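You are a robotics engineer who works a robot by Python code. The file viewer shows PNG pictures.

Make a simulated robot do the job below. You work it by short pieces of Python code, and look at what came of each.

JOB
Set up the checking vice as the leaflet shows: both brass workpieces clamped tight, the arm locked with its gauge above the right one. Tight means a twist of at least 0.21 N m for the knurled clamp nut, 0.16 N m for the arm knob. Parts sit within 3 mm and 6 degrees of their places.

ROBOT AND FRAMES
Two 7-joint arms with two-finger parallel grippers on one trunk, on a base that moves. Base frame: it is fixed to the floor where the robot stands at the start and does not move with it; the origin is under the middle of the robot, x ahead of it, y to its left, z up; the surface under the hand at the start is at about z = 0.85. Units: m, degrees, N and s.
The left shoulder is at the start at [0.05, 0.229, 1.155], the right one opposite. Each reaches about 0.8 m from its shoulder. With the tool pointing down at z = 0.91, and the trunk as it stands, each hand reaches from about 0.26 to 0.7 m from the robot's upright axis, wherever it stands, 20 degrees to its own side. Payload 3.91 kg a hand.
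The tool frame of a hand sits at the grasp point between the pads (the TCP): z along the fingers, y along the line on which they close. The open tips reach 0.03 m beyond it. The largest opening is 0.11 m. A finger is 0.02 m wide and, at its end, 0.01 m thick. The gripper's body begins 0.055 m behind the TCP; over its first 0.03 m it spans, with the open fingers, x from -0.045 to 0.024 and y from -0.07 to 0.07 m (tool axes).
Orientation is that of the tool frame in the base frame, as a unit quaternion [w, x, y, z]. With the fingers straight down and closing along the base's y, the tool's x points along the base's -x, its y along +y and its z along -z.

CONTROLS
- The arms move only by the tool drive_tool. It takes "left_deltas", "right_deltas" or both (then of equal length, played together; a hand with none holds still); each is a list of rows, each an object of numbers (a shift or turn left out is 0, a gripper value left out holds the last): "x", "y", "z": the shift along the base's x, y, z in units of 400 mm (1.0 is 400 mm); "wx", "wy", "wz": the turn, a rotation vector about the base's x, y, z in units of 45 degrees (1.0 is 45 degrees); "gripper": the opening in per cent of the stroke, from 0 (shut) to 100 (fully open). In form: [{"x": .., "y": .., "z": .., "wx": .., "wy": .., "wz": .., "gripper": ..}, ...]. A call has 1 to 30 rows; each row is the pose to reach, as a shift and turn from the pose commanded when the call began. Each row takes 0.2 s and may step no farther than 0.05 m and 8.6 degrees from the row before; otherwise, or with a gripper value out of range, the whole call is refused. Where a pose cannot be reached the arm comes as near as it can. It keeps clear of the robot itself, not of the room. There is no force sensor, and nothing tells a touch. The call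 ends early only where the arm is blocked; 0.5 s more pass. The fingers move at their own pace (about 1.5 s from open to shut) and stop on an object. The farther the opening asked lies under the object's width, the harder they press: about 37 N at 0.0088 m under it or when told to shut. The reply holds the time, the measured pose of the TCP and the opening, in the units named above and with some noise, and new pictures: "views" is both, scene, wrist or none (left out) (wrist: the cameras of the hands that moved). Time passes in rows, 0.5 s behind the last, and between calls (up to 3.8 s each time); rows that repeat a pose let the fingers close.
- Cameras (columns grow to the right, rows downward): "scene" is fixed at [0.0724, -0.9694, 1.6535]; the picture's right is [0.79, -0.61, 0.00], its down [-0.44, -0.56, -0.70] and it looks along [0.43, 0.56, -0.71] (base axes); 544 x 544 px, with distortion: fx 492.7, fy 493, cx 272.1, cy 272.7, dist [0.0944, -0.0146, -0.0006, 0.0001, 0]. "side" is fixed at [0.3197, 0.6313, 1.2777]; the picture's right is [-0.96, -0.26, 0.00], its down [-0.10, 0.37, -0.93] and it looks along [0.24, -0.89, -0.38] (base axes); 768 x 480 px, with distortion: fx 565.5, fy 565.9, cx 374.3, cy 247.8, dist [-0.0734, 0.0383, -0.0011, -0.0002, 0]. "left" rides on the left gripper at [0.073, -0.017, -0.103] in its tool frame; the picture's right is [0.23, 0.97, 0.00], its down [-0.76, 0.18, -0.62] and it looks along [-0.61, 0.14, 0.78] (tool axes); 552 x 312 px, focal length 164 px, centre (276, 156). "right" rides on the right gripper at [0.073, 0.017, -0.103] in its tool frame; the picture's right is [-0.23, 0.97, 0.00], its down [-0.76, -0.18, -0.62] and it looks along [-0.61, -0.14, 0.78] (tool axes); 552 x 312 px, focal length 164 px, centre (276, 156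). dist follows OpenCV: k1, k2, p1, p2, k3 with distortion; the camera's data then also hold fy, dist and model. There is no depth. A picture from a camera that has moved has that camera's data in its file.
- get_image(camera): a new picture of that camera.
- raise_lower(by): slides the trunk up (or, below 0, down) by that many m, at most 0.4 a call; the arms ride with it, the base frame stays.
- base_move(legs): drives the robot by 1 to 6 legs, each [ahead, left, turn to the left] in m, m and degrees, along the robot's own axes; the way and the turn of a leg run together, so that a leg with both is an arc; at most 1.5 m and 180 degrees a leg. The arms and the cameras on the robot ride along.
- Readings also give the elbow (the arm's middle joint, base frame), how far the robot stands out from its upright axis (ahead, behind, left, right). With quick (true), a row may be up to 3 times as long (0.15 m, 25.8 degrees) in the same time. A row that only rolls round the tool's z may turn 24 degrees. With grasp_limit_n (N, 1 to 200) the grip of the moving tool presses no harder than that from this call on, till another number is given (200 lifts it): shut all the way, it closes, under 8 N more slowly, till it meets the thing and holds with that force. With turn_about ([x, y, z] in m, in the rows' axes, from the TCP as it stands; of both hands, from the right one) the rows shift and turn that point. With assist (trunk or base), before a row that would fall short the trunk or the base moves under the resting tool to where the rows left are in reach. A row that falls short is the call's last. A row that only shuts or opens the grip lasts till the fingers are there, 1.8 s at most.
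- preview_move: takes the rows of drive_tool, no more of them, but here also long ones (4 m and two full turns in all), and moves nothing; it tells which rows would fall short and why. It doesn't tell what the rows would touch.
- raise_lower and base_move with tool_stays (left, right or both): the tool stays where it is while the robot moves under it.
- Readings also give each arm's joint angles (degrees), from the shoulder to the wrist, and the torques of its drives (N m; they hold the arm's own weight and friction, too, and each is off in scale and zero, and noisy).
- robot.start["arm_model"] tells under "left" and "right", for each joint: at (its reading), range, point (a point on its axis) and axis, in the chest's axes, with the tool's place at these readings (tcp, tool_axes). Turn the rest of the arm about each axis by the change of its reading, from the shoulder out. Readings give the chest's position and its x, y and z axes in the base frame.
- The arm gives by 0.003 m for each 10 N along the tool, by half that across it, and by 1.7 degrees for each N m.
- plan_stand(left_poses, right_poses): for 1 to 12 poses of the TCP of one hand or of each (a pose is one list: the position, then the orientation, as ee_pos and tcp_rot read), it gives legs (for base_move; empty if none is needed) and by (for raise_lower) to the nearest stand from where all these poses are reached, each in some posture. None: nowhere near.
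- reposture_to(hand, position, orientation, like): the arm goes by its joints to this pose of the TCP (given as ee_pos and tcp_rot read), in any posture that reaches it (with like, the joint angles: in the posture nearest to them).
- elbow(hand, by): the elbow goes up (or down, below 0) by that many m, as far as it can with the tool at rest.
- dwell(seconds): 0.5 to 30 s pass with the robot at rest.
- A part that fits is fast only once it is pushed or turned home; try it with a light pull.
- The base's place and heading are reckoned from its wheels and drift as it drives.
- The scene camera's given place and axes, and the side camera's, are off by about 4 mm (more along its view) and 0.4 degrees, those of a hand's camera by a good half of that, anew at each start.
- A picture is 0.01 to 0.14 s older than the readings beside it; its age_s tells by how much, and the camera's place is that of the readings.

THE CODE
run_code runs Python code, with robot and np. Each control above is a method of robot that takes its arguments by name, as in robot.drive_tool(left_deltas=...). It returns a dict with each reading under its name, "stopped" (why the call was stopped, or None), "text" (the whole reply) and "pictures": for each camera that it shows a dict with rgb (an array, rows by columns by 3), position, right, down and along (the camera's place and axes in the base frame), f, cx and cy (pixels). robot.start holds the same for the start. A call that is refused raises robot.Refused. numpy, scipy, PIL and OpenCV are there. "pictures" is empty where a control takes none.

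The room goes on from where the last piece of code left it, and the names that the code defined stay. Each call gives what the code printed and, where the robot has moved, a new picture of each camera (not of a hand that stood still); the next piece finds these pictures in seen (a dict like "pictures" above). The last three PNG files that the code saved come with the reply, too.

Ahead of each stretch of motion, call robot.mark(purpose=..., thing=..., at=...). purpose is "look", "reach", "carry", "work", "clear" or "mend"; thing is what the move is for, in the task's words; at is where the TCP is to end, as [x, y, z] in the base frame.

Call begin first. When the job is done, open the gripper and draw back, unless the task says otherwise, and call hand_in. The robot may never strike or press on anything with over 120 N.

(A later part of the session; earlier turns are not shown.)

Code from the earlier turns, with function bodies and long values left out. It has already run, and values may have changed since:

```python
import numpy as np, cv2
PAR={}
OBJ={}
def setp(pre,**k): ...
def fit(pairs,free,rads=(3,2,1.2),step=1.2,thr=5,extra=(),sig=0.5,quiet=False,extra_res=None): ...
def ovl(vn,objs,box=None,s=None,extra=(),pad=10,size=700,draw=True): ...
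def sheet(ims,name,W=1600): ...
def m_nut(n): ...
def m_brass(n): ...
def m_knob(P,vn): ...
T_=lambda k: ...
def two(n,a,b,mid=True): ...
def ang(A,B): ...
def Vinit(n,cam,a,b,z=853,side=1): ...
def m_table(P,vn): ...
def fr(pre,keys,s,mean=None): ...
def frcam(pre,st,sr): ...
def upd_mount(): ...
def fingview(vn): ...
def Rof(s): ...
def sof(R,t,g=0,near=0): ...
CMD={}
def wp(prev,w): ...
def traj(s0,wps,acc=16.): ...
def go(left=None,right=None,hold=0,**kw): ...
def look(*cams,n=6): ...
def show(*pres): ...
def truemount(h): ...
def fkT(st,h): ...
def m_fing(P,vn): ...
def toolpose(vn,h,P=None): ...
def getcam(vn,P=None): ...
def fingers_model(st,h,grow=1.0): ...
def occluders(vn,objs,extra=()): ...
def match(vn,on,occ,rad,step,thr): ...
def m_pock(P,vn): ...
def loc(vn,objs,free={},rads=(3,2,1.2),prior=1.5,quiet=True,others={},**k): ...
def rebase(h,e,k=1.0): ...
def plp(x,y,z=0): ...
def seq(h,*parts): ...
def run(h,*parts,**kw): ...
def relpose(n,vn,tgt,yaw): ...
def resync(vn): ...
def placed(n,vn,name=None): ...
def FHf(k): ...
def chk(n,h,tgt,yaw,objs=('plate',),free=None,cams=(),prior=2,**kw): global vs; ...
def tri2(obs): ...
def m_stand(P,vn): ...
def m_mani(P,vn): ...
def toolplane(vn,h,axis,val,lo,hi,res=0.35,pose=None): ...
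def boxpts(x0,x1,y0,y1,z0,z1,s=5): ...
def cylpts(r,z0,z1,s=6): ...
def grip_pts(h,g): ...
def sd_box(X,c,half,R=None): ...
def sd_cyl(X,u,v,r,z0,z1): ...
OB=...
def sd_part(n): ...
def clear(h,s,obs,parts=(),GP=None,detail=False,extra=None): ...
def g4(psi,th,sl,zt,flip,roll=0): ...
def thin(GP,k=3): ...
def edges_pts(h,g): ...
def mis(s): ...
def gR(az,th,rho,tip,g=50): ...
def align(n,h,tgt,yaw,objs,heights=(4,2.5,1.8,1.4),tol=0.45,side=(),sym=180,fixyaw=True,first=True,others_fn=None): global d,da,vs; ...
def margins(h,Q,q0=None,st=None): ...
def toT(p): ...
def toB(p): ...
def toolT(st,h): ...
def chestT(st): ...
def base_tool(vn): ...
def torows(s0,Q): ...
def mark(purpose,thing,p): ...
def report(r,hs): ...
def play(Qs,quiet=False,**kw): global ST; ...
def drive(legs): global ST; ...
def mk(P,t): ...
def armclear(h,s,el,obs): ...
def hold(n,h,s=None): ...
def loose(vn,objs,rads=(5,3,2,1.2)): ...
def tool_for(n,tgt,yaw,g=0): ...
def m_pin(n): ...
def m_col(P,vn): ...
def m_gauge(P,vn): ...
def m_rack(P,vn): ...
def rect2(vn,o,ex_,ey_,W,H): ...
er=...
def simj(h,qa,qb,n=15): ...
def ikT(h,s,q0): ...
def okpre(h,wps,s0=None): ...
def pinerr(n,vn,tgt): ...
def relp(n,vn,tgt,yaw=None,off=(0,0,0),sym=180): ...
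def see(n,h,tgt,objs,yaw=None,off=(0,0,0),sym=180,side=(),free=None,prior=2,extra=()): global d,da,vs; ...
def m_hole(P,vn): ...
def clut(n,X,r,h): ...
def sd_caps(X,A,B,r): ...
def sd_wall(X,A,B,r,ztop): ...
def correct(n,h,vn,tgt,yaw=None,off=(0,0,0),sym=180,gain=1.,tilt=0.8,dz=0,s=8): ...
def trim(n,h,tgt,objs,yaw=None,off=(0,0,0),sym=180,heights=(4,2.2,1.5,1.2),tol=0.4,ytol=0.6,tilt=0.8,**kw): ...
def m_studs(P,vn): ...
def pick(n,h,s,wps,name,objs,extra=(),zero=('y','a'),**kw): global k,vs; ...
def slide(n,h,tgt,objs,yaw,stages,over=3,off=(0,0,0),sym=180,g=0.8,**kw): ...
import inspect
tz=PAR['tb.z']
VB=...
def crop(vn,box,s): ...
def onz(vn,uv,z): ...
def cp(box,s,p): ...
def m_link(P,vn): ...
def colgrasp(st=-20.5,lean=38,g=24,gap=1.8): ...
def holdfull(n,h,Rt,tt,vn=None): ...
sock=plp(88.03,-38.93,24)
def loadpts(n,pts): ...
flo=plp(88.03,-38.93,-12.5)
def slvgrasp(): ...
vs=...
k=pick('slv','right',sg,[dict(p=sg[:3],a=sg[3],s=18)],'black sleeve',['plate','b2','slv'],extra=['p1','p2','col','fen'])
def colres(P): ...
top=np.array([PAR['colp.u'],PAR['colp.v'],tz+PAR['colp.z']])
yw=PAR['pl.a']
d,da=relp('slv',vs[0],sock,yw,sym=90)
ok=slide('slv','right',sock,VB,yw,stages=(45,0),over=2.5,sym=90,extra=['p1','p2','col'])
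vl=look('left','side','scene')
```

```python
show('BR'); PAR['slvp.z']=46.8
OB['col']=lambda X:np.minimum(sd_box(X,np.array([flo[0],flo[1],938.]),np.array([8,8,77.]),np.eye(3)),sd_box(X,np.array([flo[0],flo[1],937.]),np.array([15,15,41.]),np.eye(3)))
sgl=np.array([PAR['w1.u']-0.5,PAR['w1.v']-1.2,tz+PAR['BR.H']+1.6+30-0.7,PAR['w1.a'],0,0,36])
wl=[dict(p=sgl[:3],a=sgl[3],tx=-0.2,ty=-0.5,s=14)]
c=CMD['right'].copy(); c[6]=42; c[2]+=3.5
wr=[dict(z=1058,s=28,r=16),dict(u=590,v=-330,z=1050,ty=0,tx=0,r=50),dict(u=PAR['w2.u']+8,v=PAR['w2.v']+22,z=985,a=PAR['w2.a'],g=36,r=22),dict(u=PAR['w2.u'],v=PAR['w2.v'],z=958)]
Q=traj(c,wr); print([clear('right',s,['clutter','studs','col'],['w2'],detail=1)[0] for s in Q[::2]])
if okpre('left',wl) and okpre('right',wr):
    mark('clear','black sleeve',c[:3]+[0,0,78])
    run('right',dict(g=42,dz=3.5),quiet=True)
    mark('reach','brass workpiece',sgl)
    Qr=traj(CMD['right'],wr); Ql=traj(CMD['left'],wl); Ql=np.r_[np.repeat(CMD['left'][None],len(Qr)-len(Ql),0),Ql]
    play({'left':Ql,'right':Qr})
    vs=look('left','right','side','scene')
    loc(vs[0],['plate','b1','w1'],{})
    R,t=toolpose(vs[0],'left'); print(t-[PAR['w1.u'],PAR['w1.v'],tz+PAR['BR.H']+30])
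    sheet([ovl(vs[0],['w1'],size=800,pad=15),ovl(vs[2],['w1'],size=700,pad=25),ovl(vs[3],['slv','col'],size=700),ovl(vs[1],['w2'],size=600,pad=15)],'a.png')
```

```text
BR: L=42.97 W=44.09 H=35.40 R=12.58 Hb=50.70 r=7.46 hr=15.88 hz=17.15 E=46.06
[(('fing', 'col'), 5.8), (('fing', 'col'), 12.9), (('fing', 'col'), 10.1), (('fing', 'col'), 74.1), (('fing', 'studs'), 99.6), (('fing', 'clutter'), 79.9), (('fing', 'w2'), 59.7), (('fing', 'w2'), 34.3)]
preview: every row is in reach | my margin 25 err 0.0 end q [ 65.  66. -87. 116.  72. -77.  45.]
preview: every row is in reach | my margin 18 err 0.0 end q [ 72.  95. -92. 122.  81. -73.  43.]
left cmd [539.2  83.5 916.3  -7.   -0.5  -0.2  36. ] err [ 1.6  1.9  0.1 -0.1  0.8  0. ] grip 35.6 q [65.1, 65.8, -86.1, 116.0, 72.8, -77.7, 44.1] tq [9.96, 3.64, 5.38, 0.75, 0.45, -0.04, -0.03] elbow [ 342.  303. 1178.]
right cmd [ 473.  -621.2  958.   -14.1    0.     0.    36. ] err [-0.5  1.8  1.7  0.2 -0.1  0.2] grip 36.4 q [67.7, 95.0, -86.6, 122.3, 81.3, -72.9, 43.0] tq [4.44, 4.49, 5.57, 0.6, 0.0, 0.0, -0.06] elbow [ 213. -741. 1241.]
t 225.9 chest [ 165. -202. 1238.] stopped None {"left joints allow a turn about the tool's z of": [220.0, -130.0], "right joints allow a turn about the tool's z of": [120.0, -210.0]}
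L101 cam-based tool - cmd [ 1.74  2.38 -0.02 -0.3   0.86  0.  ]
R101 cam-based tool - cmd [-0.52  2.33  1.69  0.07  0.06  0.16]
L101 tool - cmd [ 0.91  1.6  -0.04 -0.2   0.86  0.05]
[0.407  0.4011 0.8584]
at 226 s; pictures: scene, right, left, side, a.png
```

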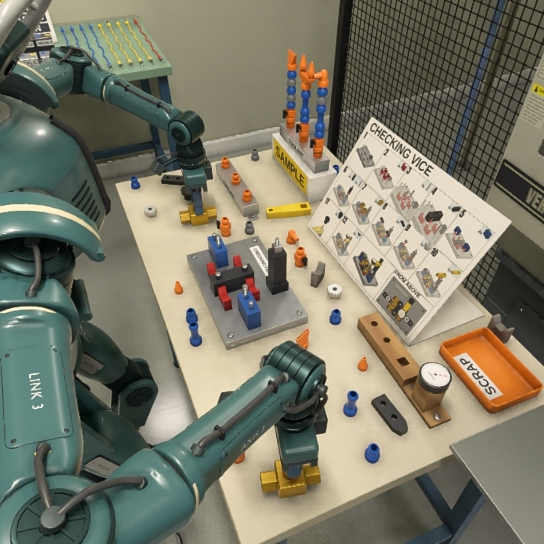

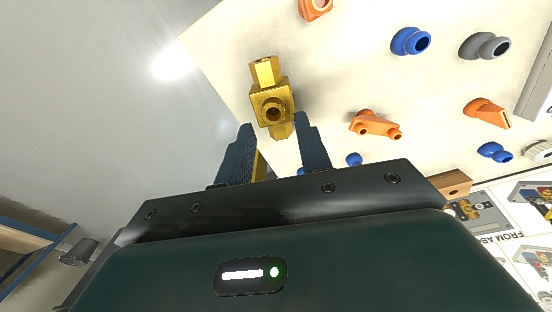

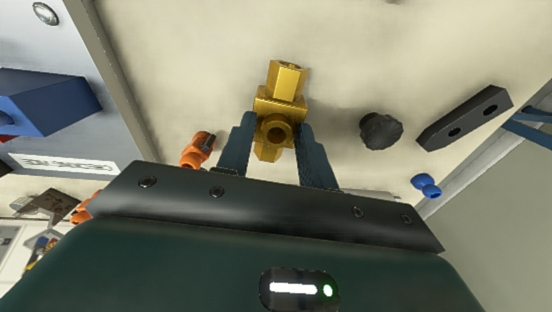

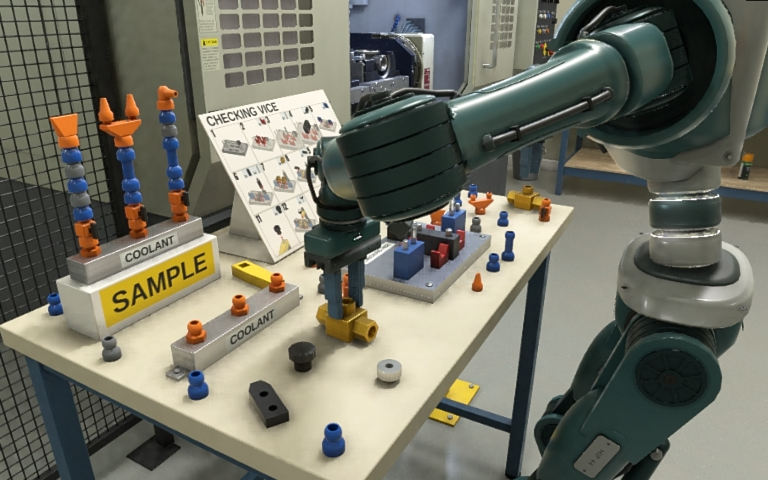

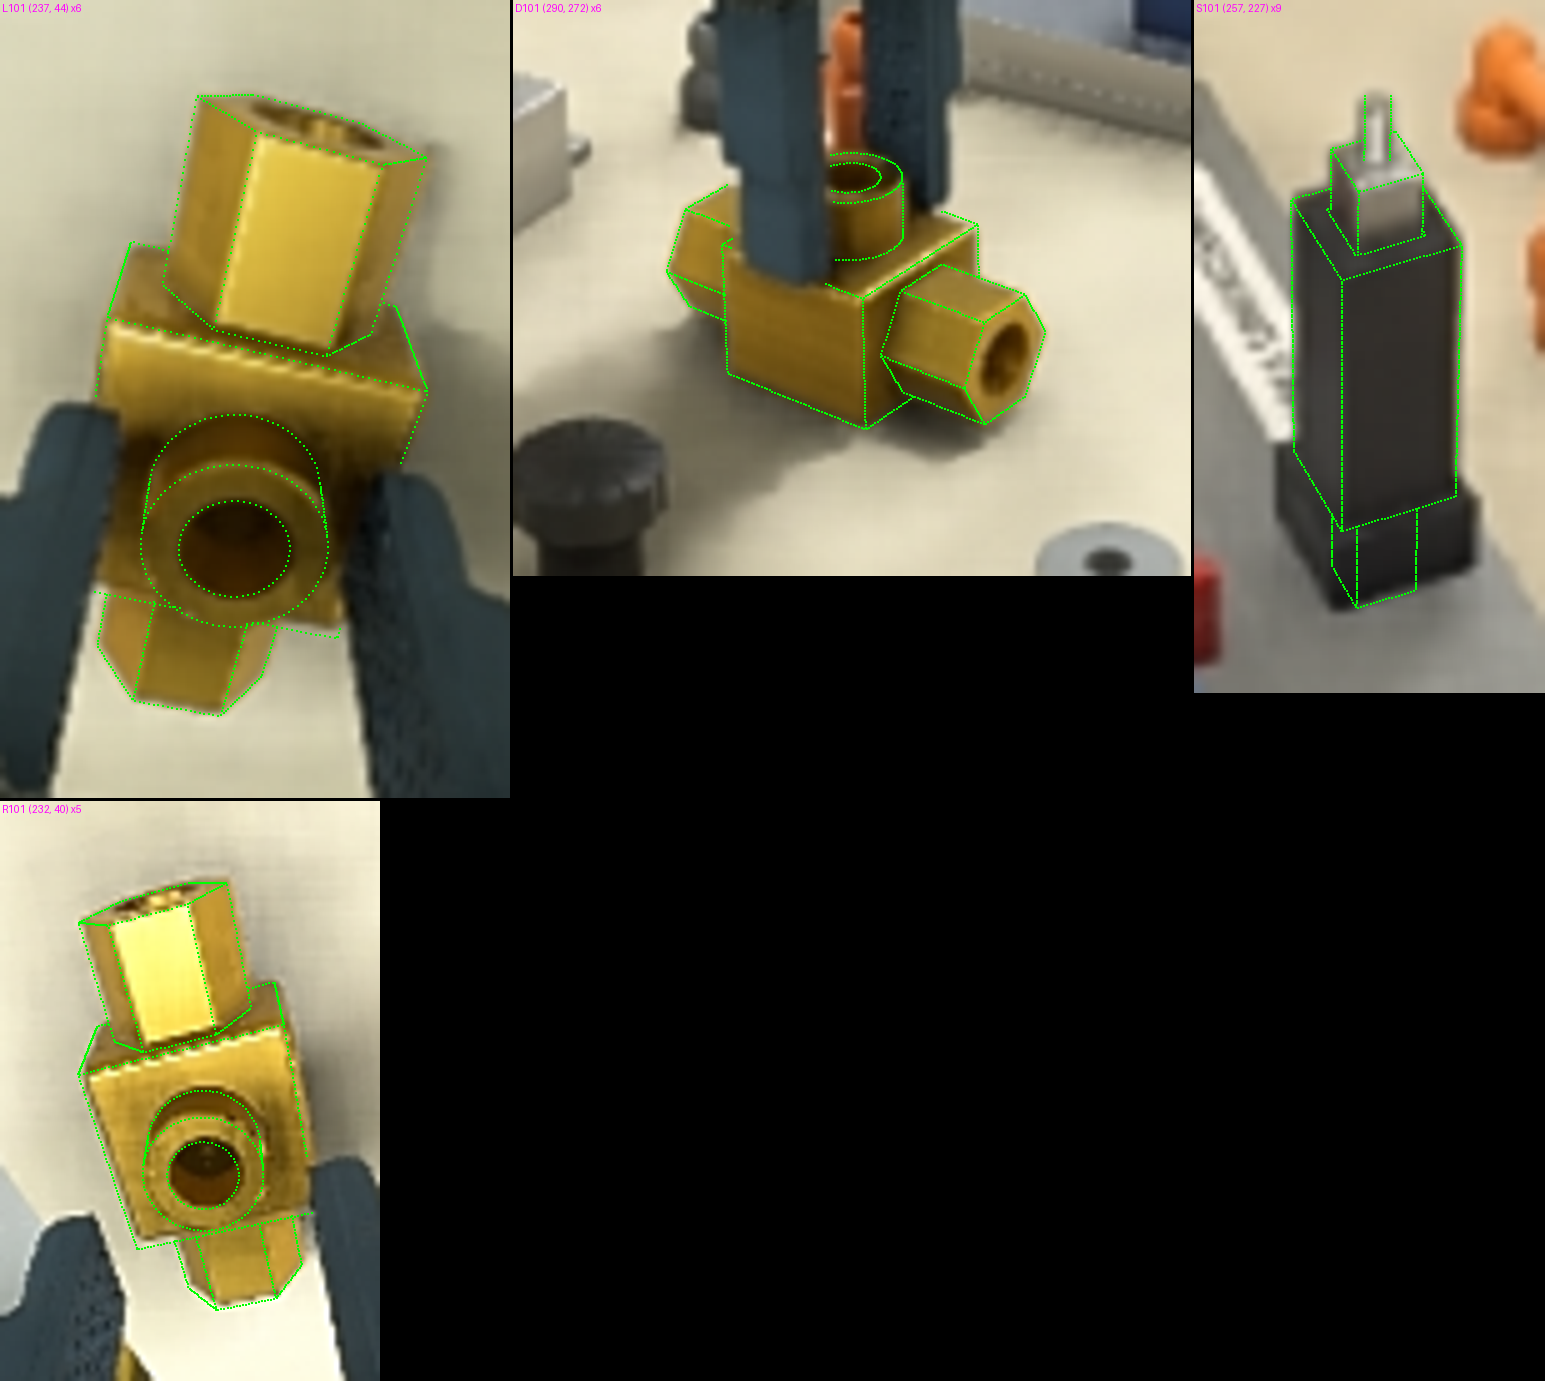

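```python
vR101=vs[1]
run('left',dict(g=0,n=2))
vs=look('left'); loc(vs[0],['plate','b1','w1'],fr('w1','u v a',.7)); show('w1')
R,t=toolpose(vs[0],'left'); k=holdfull('w1','left',R,t); show(k); resync(vs[0])
wt=plp(0,38.8,11.7); yw=PAR['pl.a']
st_=tool_for('w1',plp(0,38.8,52),yw); print(st_,CMD['left'])
wps=[dict(z=1000,s=28,r=40),dict(u=535,v=-10,z=1046,a=-3,r=30,s=40),dict(u=st_[0],v=st_[1]+3,z=1046,a=st_[3],ty=st_[4],tx=st_[5],r=22,s=36),dict(p=st_[:3]+[0,0,3],s=16)]
lp=loadpts('w1',np.r_[boxpts(-22,22,-22,22,0,35),boxpts(-46,46,-16,16,3,31)])
Q=traj(CMD['left'],wps); cl=[clear('left',s,['clutter','studs','col'],['b1','fen'],extra=lp,detail=1)[0] for s in Q]; print(cl[::2])
if min(c_[1] for c_ in cl)>6 and okpre('left',wps):
    mark('carry','brass workpiece',wt+[0,0,66])
    run('left',wps)
    see('w1','left',wt,VB,yw,side=('side',),free=FHf(k),extra=['p1','p2','col','slv']); show(k)
    sheet([ovl(vs[0],['w1']+VB,box=(150,10,420,190),extra=['p1','p2'],s=4),ovl(vs[1],['w1'],size=500,pad=25)],'a.png')
```

```text
left cmd [539.2  83.5 916.3  -7.   -0.5  -0.2   0. ] err [ 1.6  1.8  0.3  0.3  0.9 -0.1] grip 25.8 q [65.1, 65.8, -86.1, 116.0, 72.8, -77.7, 44.6] tq [9.5, 3.08, 4.79, 0.64, 0.39, 0.04, -0.02] elbow [ 342.  303. 1178.]
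t 226.9 chest [ 165. -202. 1238.] stopped None {"left joints allow a turn about the tool's z of": [220.0, -130.0]}
L102 cam-based tool - cmd [1.38 2.48 0.05 0.22 0.84 0.06]
L102 tool - cmd [ 0.94  1.55 -0.18  0.29  0.74 -0.02]
w1: u=539.61 v=84.53 a=-7.10
hw1_102: x=0.17 y=-0.34 z=66.12 ty=-0.24 tx=-0.22 a=-0.39
[ 531.9265 -159.0336  990.8424    0.2136    0.2427   -0.2171    0.    ] [540.1281  85.0642 916.0791  -6.9976  -0.5     -0.2      0.    ]
[(('load', 'clutter'), 39.9), (('load', 'clutter'), 38.6), (('load', 'clutter'), 53.2), (('load', 'studs'), 49.8), (('load', 'studs'), 24.1), (('load', 'studs'), 19.0), (('load', 'studs'), 16.8)]
preview: every row is in reach | my margin 20 err 0.0 end q [  91.   24. -101.  112.   87.  -80.   89.]
left cmd [ 531.9 -159.   993.8    0.2    0.2   -0.2    0. ] err [-0.7  3.3  1.2 -0.2  0.5  0. ] grip 25.8 q [76.6, 24.9, -85.5, 112.5, 79.0, -93.3, 86.4] tq [15.4, -0.76, 7.62, 0.78, 0.41, -0.01, 0.04] elbow [ 496.  141. 1169.]
t 230.3 chest [ 166. -202. 1237.] stopped None {"left joints allow a turn about the tool's z of": [260.0, -90.0]}
L103 cam-based tool - cmd [-0.38  3.    1.38 -0.25  0.56  0.11]
L103 tool - cmd [-0.37  1.47  0.25 -0.18  0.36  0.17]
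   w1 minus target [-1.12  1.84 43.09] yaw -0.04 up axis [ 0.79 -0.13]
hw1_102: x=0.50 y=-0.17 z=66.58 ty=0.19 tx=-0.18 a=-0.26
at 230 s; pictures: scene, left, side, a.png
```

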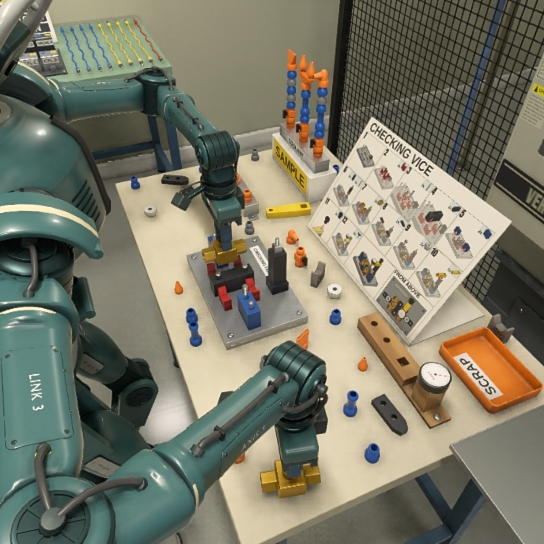

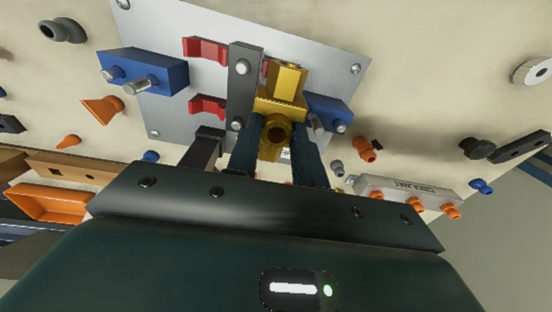

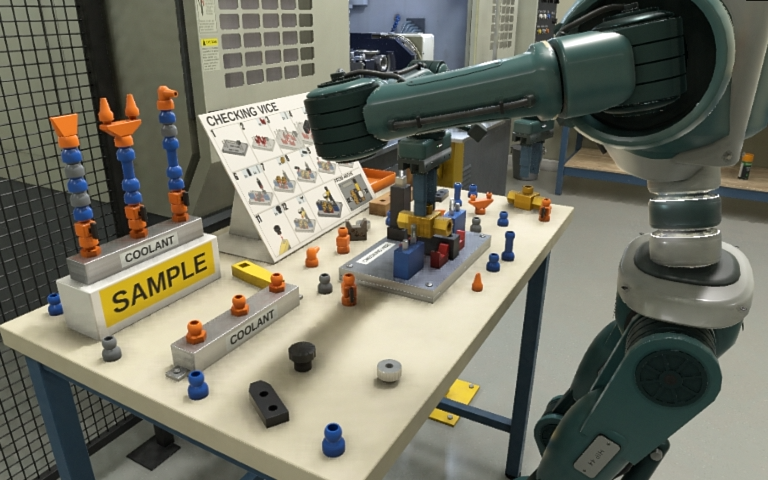

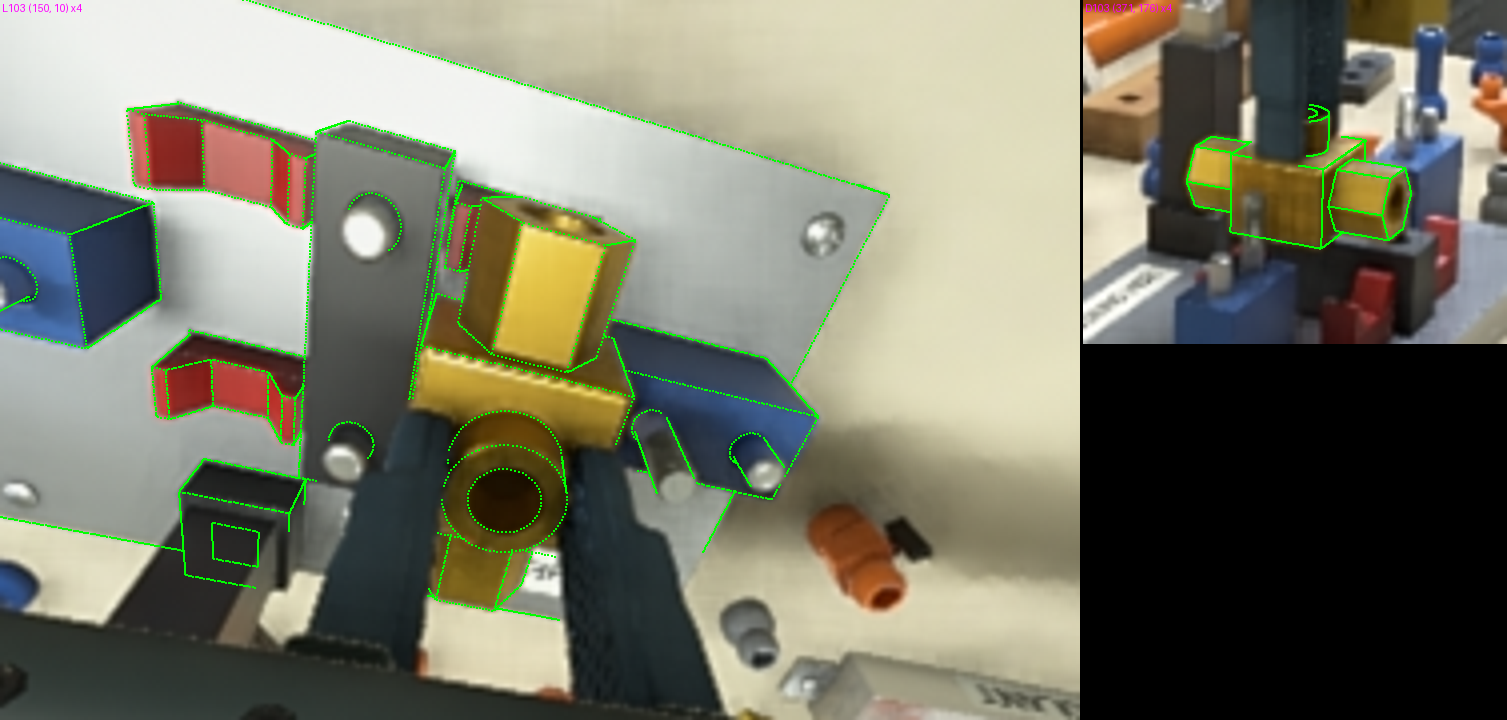

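```python
EX=['p1','p2','col','slv']
w=correct('w1','left',vs[0],wt,yw,gain=0.8,tilt=0.8,dz=-10,s=8); w['vc']=8
run('left',[w,dict(dz=23-d[2]+10,s=8)],quiet=True)
see('w1','left',wt,VB,yw,extra=EX)
if np.abs(d[:2]).max()<1.3:
    c=-d[:2]*0.8*(np.abs(d[:2])>0.4)
    run('left',[dict(du=c[0],dv=c[1],dz=-3,s=5,vc=5),dict(dz=-d[2]+3-2.5,s=6)])
    see('w1','left',wt,VB,yw,side=('side',),prior=3,extra=EX)
sheet([ovl(vs[0],['w1']+VB,box=(150,10,420,190),extra=['p1','p2'],s=4),ovl(vs[-1],['w1'],size=500,pad=25)],'a.png')
```

```text
L104 cam-based tool - cmd [ 0.04  0.94  6.58  0.17  0.6  -0.24]
L104 tool - cmd [-0.45 -0.36  6.67  0.26  0.47 -0.11]
   w1 minus target [-0.42 -1.79 29.43] yaw 0.39 up axis [0.26 0.26]
at 231 s; pictures: scene, left, side, a.png
```

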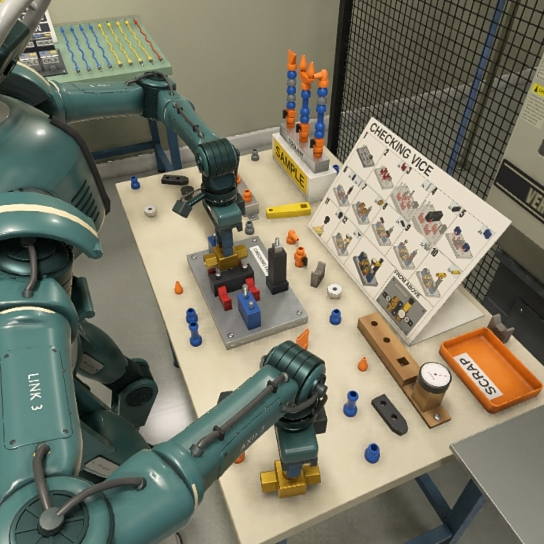

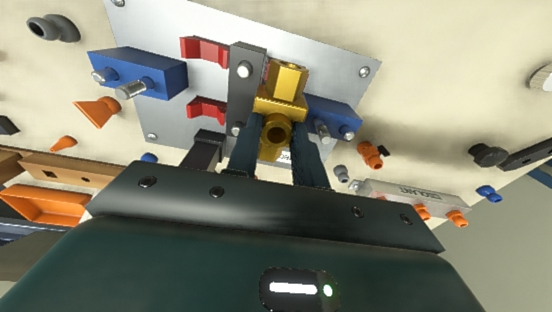

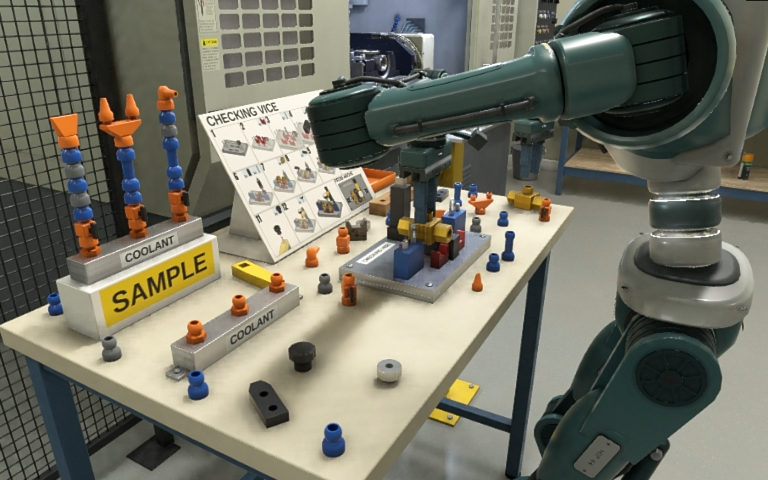

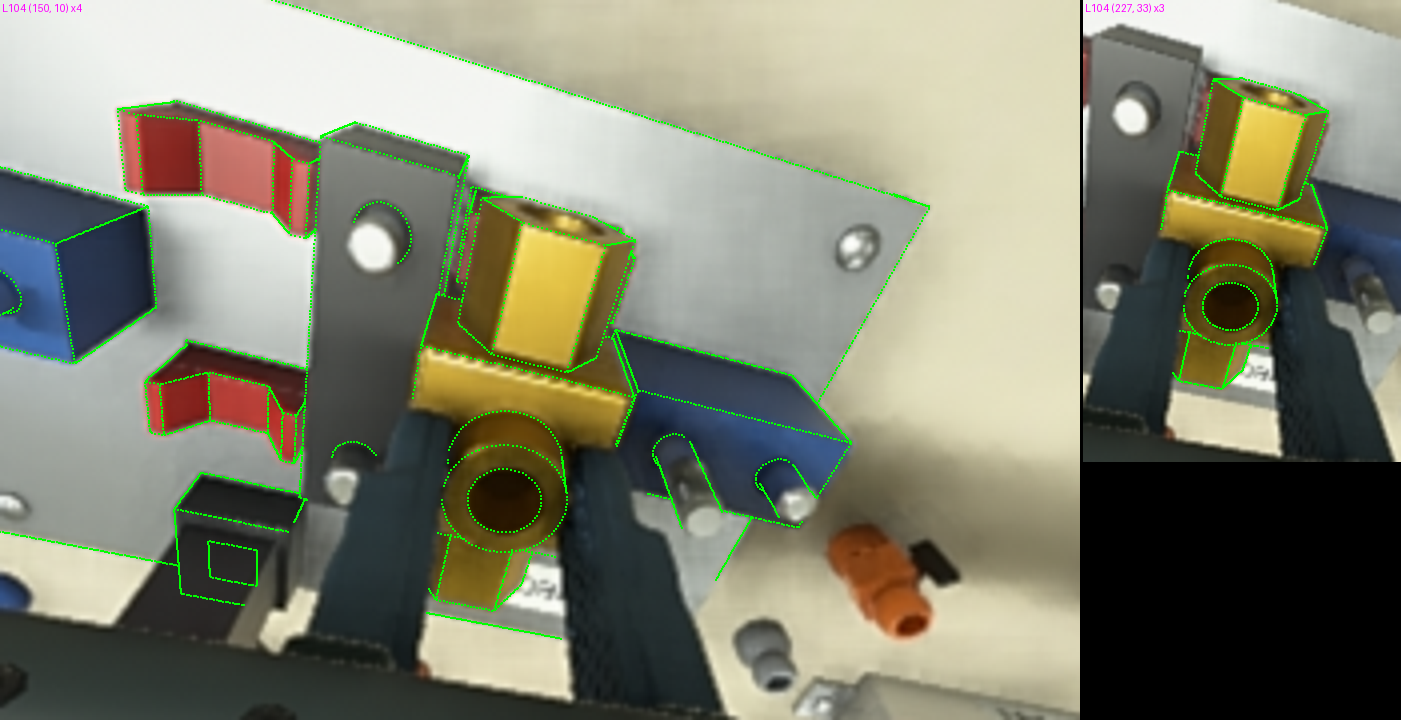

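```python
mark('mend','brass workpiece',wt+[0,0,66])
run('left',[dict(dz=8,s=6,r=2),dict(dv=2.3,du=0.4,da=-0.4,dz=1,s=4)],quiet=True)
see('w1','left',wt,VB,yw,extra=EX)
if -0.9<d[1]<2.2:
    mark('carry','brass workpiece',wt+[0,0,66])
    run('left',[dict(dz=22-d[2],s=5)])
    see('w1','left',wt,VB,yw,extra=EX)
```

```text
L105 cam-based tool - cmd [-0.41  1.76  1.48  0.06  0.45  0.18]
L105 tool - cmd [-0.74  0.21  1.65  0.1   0.26  0.25]
   w1 minus target [-0.08  1.5  33.4 ] yaw -0.16 up axis [ 0.06 -0.1 ]
left cmd [ 532.5 -158.1  971.4   -0.2   -0.4   -0.3    0. ] err [-0.3  1.6 -0.5  0.2  0.5 -0. ] grip 25.8 q [74.3, 24.9, -87.3, 112.0, 75.3, -91.4, 86.1] tq [14.47, -0.84, 7.29, 1.21, 0.37, 0.06, 0.01] elbow [ 495.  142. 1160.]
t 232.9 chest [ 165. -201. 1236.] stopped None {"left joints allow a turn about the tool's z of": [260.0, -90.0]}
L106 cam-based tool - cmd [ 0.19  1.48 -0.31  0.15  0.39  0.28]
L106 tool - cmd [-0.82  0.15  0.48  0.18  0.27  0.22]
   w1 minus target [-0.17  1.41 20.83] yaw -0.08 up axis [ 0.07 -0.08]
at 233 s; pictures: scene, left, side
```

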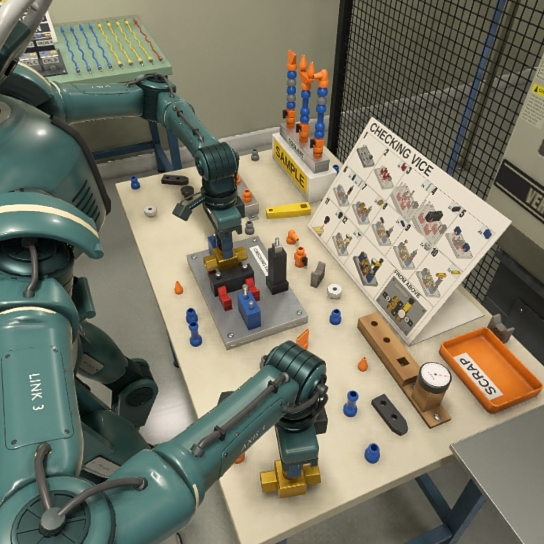

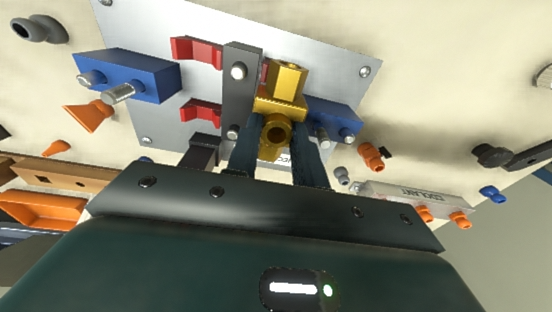

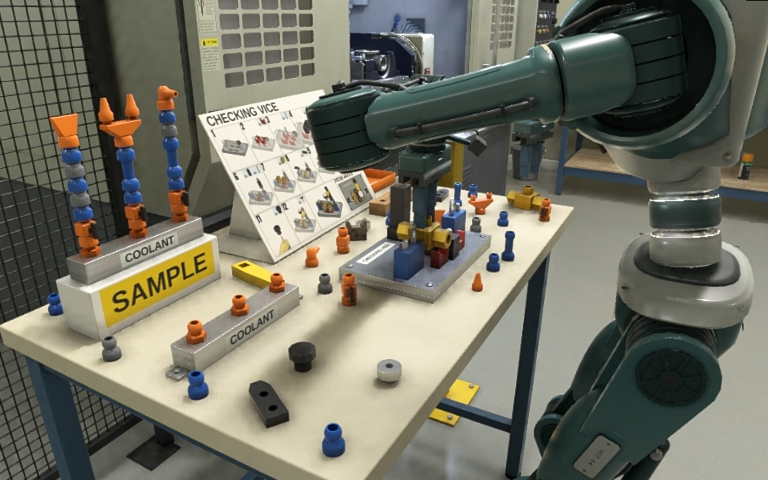

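```python
run('left',[dict(dv=-0.9,dz=-6,s=6,vc=6),dict(dz=-d[2]+6-2.5,s=6)])
see('w1','left',wt,VB,yw,side=('side','scene'),prior=3,extra=EX)
sheet([ovl(vs[0],['w1']+VB,box=(150,10,420,190),extra=['p1','p2'],s=4),ovl(vs[1],['w1'],size=500,pad=25),crop(vs[1],(385,200,480,290),7)],'a.png')
```

```text
left cmd [ 532.5 -159.   948.    -0.2   -0.4   -0.3    0. ] err [-0.5  0.4  4.   0.2  0.3  0.1] grip 25.8 q [72.4, 24.5, -88.8, 110.7, 72.8, -89.8, 85.6] tq [10.98, -1.54, 4.61, 1.07, 0.63, 0.45, 0.07] elbow [ 486.  139. 1148.]
t 234.1 chest [ 165. -201. 1237.] stopped None {"left joints allow a turn about the tool's z of": [260.0, -100.0]}
L107 cam-based tool - cmd [-0.5   0.16  4.09  0.18  0.42  0.25]
L107 tool - cmd [-0.53 -0.14  4.32  0.18  0.34  0.26]
   w1 minus target [0.04 0.25 1.34] yaw -0.08 up axis [ 0.14 -0.11]
at 234 s; pictures: scene, left, side, a.png
```

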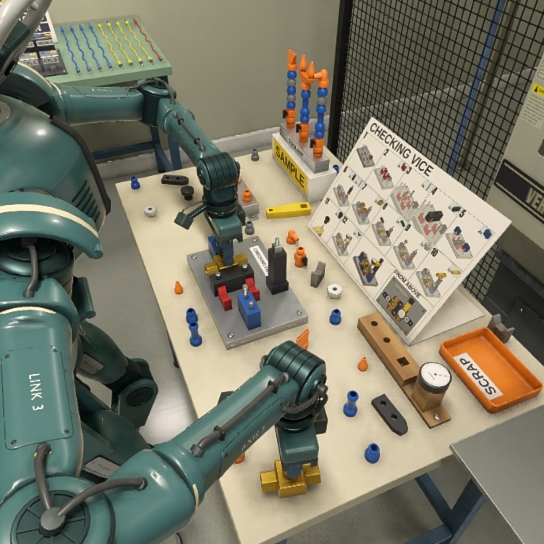

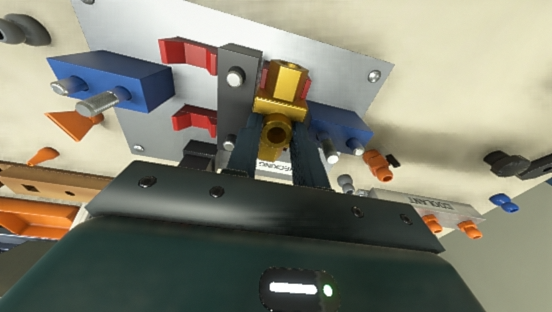

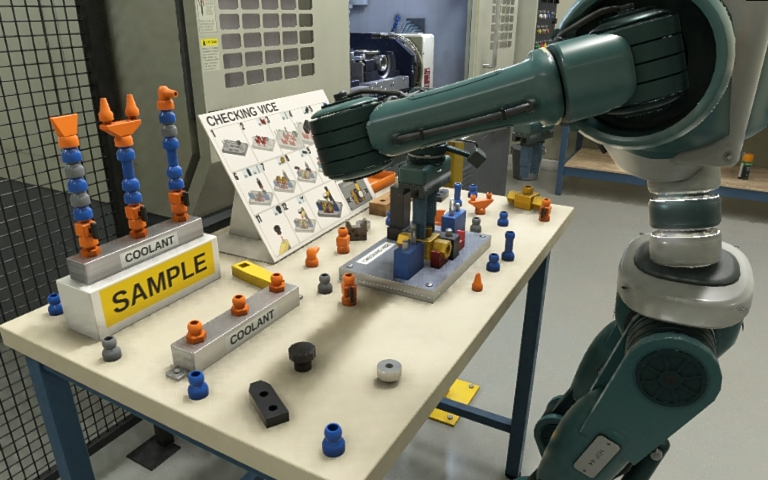

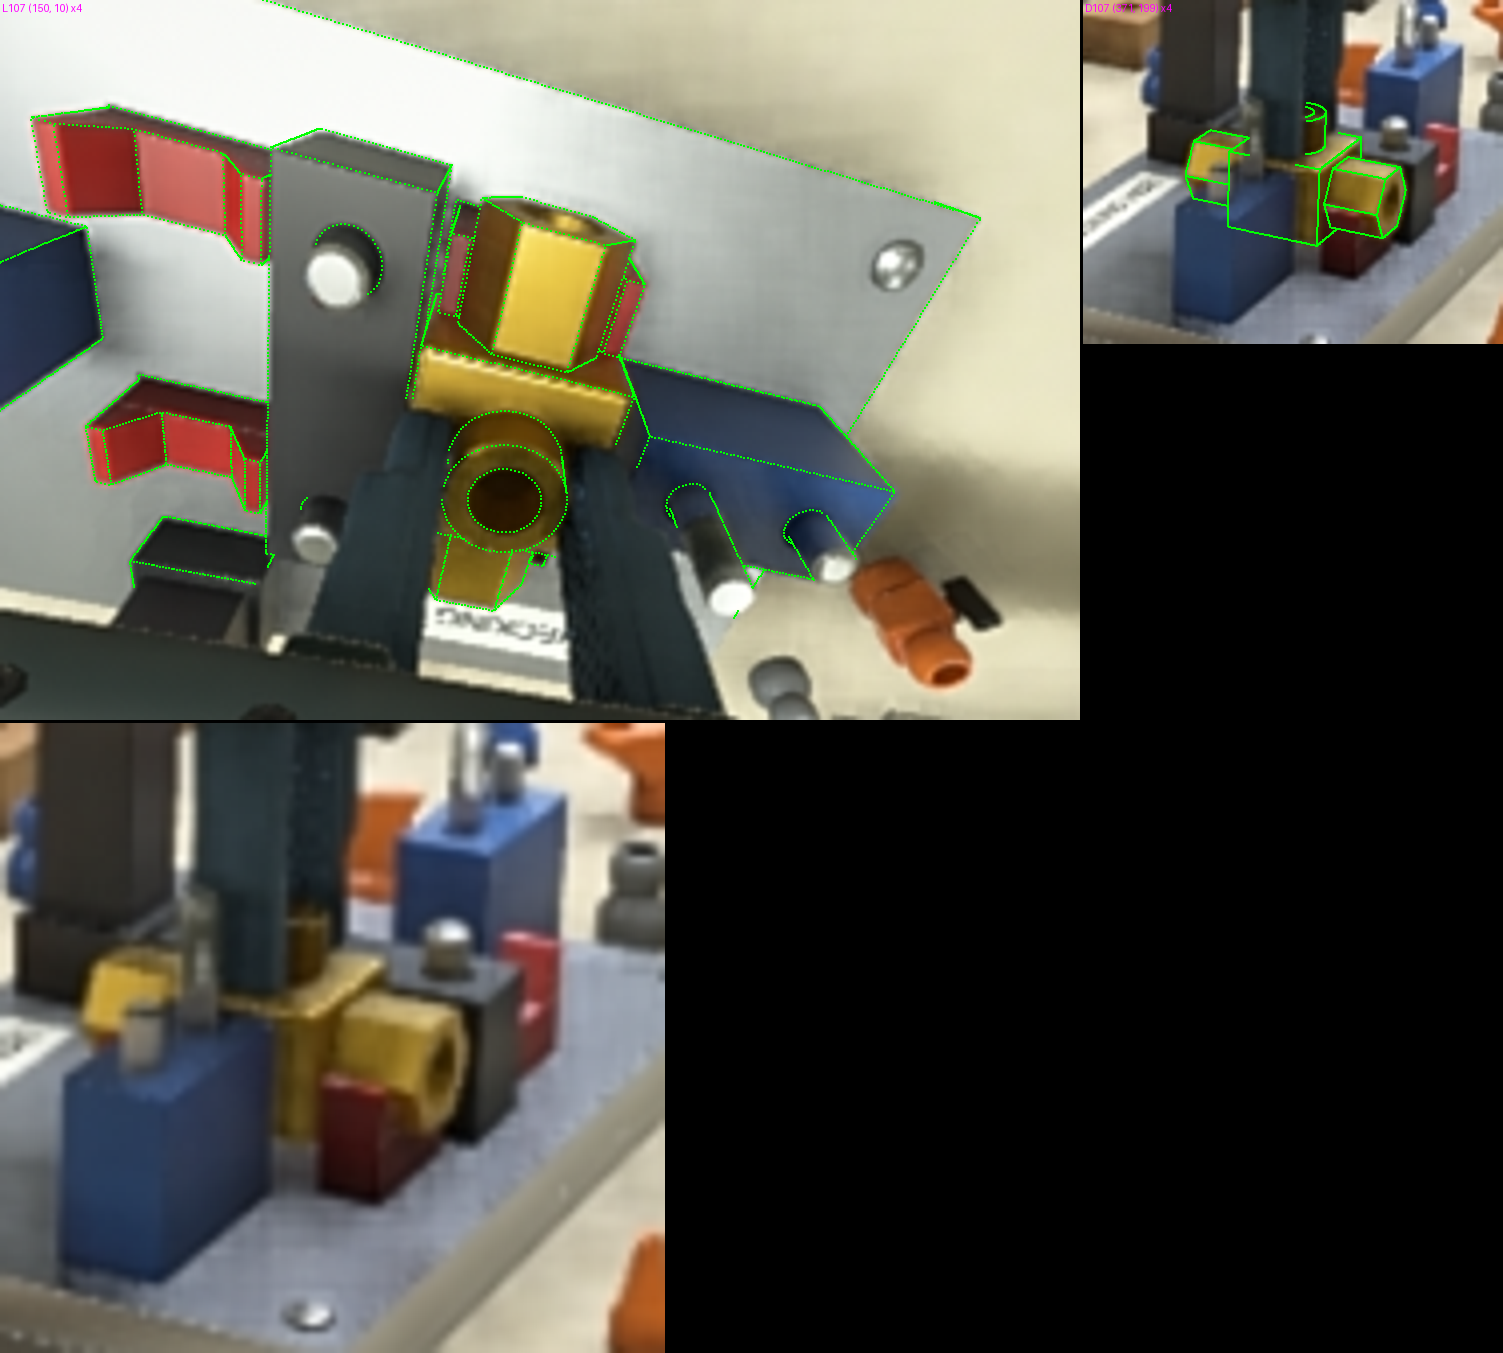

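```python
placed('w1',vs[0]); PAR['w1p.z']=22.7+12.5
vr=look('right','scene')
loc(vr[0],['w2','plate'],fr('w2','u v a',2),others={vr[1]:['w2'],'S97':['w2'],'D97':['w2']}); show('w2')
R,t=toolpose(vr[0],'right'); er=t-CMD['right'][:3]
sgr=np.array([PAR['w2.u']-er[0]*.7,PAR['w2.v']-er[1]*.7,tz+PAR['BR.H']+1.6+30-0.3,PAR['w2.a'],0,0,36])
wr=[dict(p=sgr[:3],a=sgr[3],s=14)]
def strapgrasp(n,x=-13,g=40):
    a=(PAR[n+'.a']+180)%360-180; return np.array([PAR[n+'.u']+x*np.cos(np.radians(a)),PAR[n+'.v']+x*np.sin(np.radians(a)),tz+2+30,a,0,0,g])
s1g=strapgrasp('s1'); print(s1g)
c=CMD['left'].copy(); c[6]=33; c[2]+=3
wl=[dict(z=1005,s=25,r=16),dict(u=535,v=0,z=1008,ty=0,tx=0,r=50),dict(u=s1g[0],v=s1g[1]-30,z=965,a=s1g[3],g=40,r=25),dict(u=s1g[0],v=s1g[1],z=925)]
Q=traj(c,wl); print([clear('left',s,['clutter','studs','col','mani'],['knob'],detail=1)[0] for s in Q[::2]]); print(clear('left',s1g,['clutter','mani'],['knob'],detail=3))
if okpre('left',wl) and okpre('right',wr):
    mark('clear','brass workpiece',c[:3]+[0,0,54])
    run('left',dict(g=33,dz=3),quiet=True)
    mark('reach','second brass workpiece',sgr)
    Qr=traj(CMD['right'],wr); Ql=traj(CMD['left'],wl); Qr=np.r_[np.repeat(CMD['right'][None],len(Ql)-len(Qr),0),Qr]
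    play({'left':Ql,'right':Qr})
    vs=look('right','left','side','scene')
    loc(vs[0],['w2'],{})
    R,t=toolpose(vs[0],'right'); print(t-[PAR['w2.u'],PAR['w2.v'],tz+PAR['BR.H']+30])
    sheet([ovl(vs[0],['w2'],size=800,pad=15),ovl(vs[3],['w2'],size=600,pad=25),ovl(vs[3],['w1'],size=600,pad=15),ovl(vs[2],['w1'],size=600,pad=15)],'a.png')
```

```text
w1p: u=531.52 v=-159.37 z=35.80 a=-0.26
R108 cam-based tool - cmd [0.32 2.34 3.29 0.1  0.06 0.17]
Traceback (most recent call last):
  File "code123", line 4, in <module>
    loc(vr[0],['w2','plate'],fr('w2','u v a',2),others={vr[1]:['w2'],'S97':['w2'],'D97':['w2']}); show('w2')
    ~~~^^^^^^^^^^^^^^^^^^^^^^^^^^^^^^^^^^^^^^^^^^^^^^^^^^^^^^^^^^^^^^^^^^^^^^^^^^^^^^^^^^^^^^^^^
  File "code25", line 9, in loc
    fit(pr,{**frcam(vn,prior,.1),**free},rads=rads,quiet=quiet,**k); pairs[vn]=list(objs)
    ~~~^^^^^^^^^^^^^^^^^^^^^^^^^^^^^^^^^^^^^^^^^^^^^^^^^^^^^^^^^^^^
  File "code14", line 151, in fit
    occ=occluders(vn,os_,extra)
  File "code23", line 43, in occluders
    c=VW[vn]; ms=[OBJ[o](PAR,vn) for o in list(objs)+list(extra) if o!='fing']
      ~~^^^^
KeyError: 'S97'
at 234 s; pictures: none, as the robot has not moved
```

```python
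loc(vr[0],['w2','plate'],fr('w2','u v a',2),others={vr[1]:['w2'],'S87':['w2'],'D87':['w2']}); show('w2')
R,t=toolpose(vr[0],'right'); er=t-CMD['right'][:3]
sgr=np.array([PAR['w2.u']-er[0]*.7,PAR['w2.v']-er[1]*.7,tz+PAR['BR.H']+1.6+30-0.3,PAR['w2.a'],0,0,36])
wr=[dict(p=sgr[:3],a=sgr[3],s=14)]
def strapgrasp(n,x=-13,g=40):
    a=(PAR[n+'.a']+180)%360-180; return np.array([PAR[n+'.u']+x*np.cos(np.radians(a)),PAR[n+'.v']+x*np.sin(np.radians(a)),tz+2+30,a,0,0,g])
s1g=strapgrasp('s1'); print(s1g)
c=CMD['left'].copy(); c[6]=33; c[2]+=3
wl=[dict(z=1005,s=25,r=16),dict(u=535,v=0,z=1008,ty=0,tx=0,r=50),dict(u=s1g[0],v=s1g[1]-30,z=965,a=s1g[3],g=40,r=25),dict(u=s1g[0],v=s1g[1],z=925)]
Q=traj(c,wl); print([clear('left',s,['clutter','studs','col','mani'],['knob'],detail=1)[0] for s in Q[::2]]); print(clear('left',s1g,['clutter','mani'],['knob'],detail=3))
if okpre('left',wl) and okpre('right',wr):
    mark('clear','brass workpiece',c[:3]+[0,0,54])
    run('left',dict(g=33,dz=3),quiet=True)
    mark('reach','second brass workpiece',sgr)
    Qr=traj(CMD['right'],wr); Ql=traj(CMD['left'],wl); Qr=np.r_[np.repeat(CMD['right'][None],len(Ql)-len(Qr),0),Qr]
    play({'left':Ql,'right':Qr})
    vs=look('right','left','side','scene')
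    loc(vs[0],['w2'],{})
    R,t=toolpose(vs[0],'right'); print(t-[PAR['w2.u'],PAR['w2.v'],tz+PAR['BR.H']+30])
    sheet([ovl(vs[0],['w2'],size=800,pad=15),ovl(vs[3],['w2'],size=600,pad=25),ovl(vs[3],['w1'],size=600,pad=15),ovl(vs[2],['w1'],size=600,pad=15)],'a.png')
```

```text
R108 tool - cmd [ 0.06  1.42  1.35 -0.08  0.07  0.01]
w2: u=472.78 v=-621.31 a=-13.84
[527.5507 278.4772 881.9579 -30.6395   0.       0.      40.    ]
[(('fing', 'studs'), 6.1), (('fing', 'studs'), 17.7), (('fing', 'studs'), 20.6), (('fing', 'studs'), 60.4), (('fing', 'clutter'), 72.8), (('fing', 'knob'), 71.8), (('fing', 'knob'), 58.3), (('fing', 'knob'), 43.4)]
[(('fing', 'knob'), 36.9), (('fing', 'clutter'), 51.3), (('body', 'knob'), 59.8)]
preview: every row is in reach | my margin 20 err 0.0 end q [ 69.  86. -90. 101.  84. -70. -15.]
preview: every row is in reach | my margin 23 err 0.0 end q [ 61.  92. -88. 119.  77. -66.  44.]
left cmd [527.6 278.5 925.  -30.6   0.    0.   40. ] err [-0.4 -0.1  1.2 -0.   0.6 -0.1] grip 39.9 q [63.7, 85.6, -84.2, 100.8, 83.8, -70.7, -14.8] tq [7.16, 4.84, 5.26, -0.32, 0.25, -0.02, 0.04] elbow [ 249.  336. 1220.]
right cmd [ 472.7 -622.3  916.7  -13.8    0.     0.    36. ] err [-0.7  1.1  1.6 -0.2 -0.1  0. ] grip 36.4 q [66.7, 92.2, -93.5, 119.0, 77.1, -66.2, 43.9] tq [4.51, 4.1, 5.44, 0.66, -0.02, 0.04, -0.02] elbow [ 225. -741. 1231.]
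t 238.4 chest [ 165. -202. 1238.] stopped None {"left joints allow a turn about the tool's z of": [150.0, -180.0], "right joints allow a turn about the tool's z of": [120.0, -210.0]}
R109 cam-based tool - cmd [-0.59  1.04  1.92 -0.23 -0.01  0.14]
L109 cam-based tool - cmd [0.09 0.45 1.4  0.06 0.44 0.15]
R109 tool - cmd [-1.22  0.23  2.82 -0.22 -0.09  0.14]
[-1.2626 -0.7685  4.1154]
at 238 s; pictures: scene, right, left, side, a.png
```

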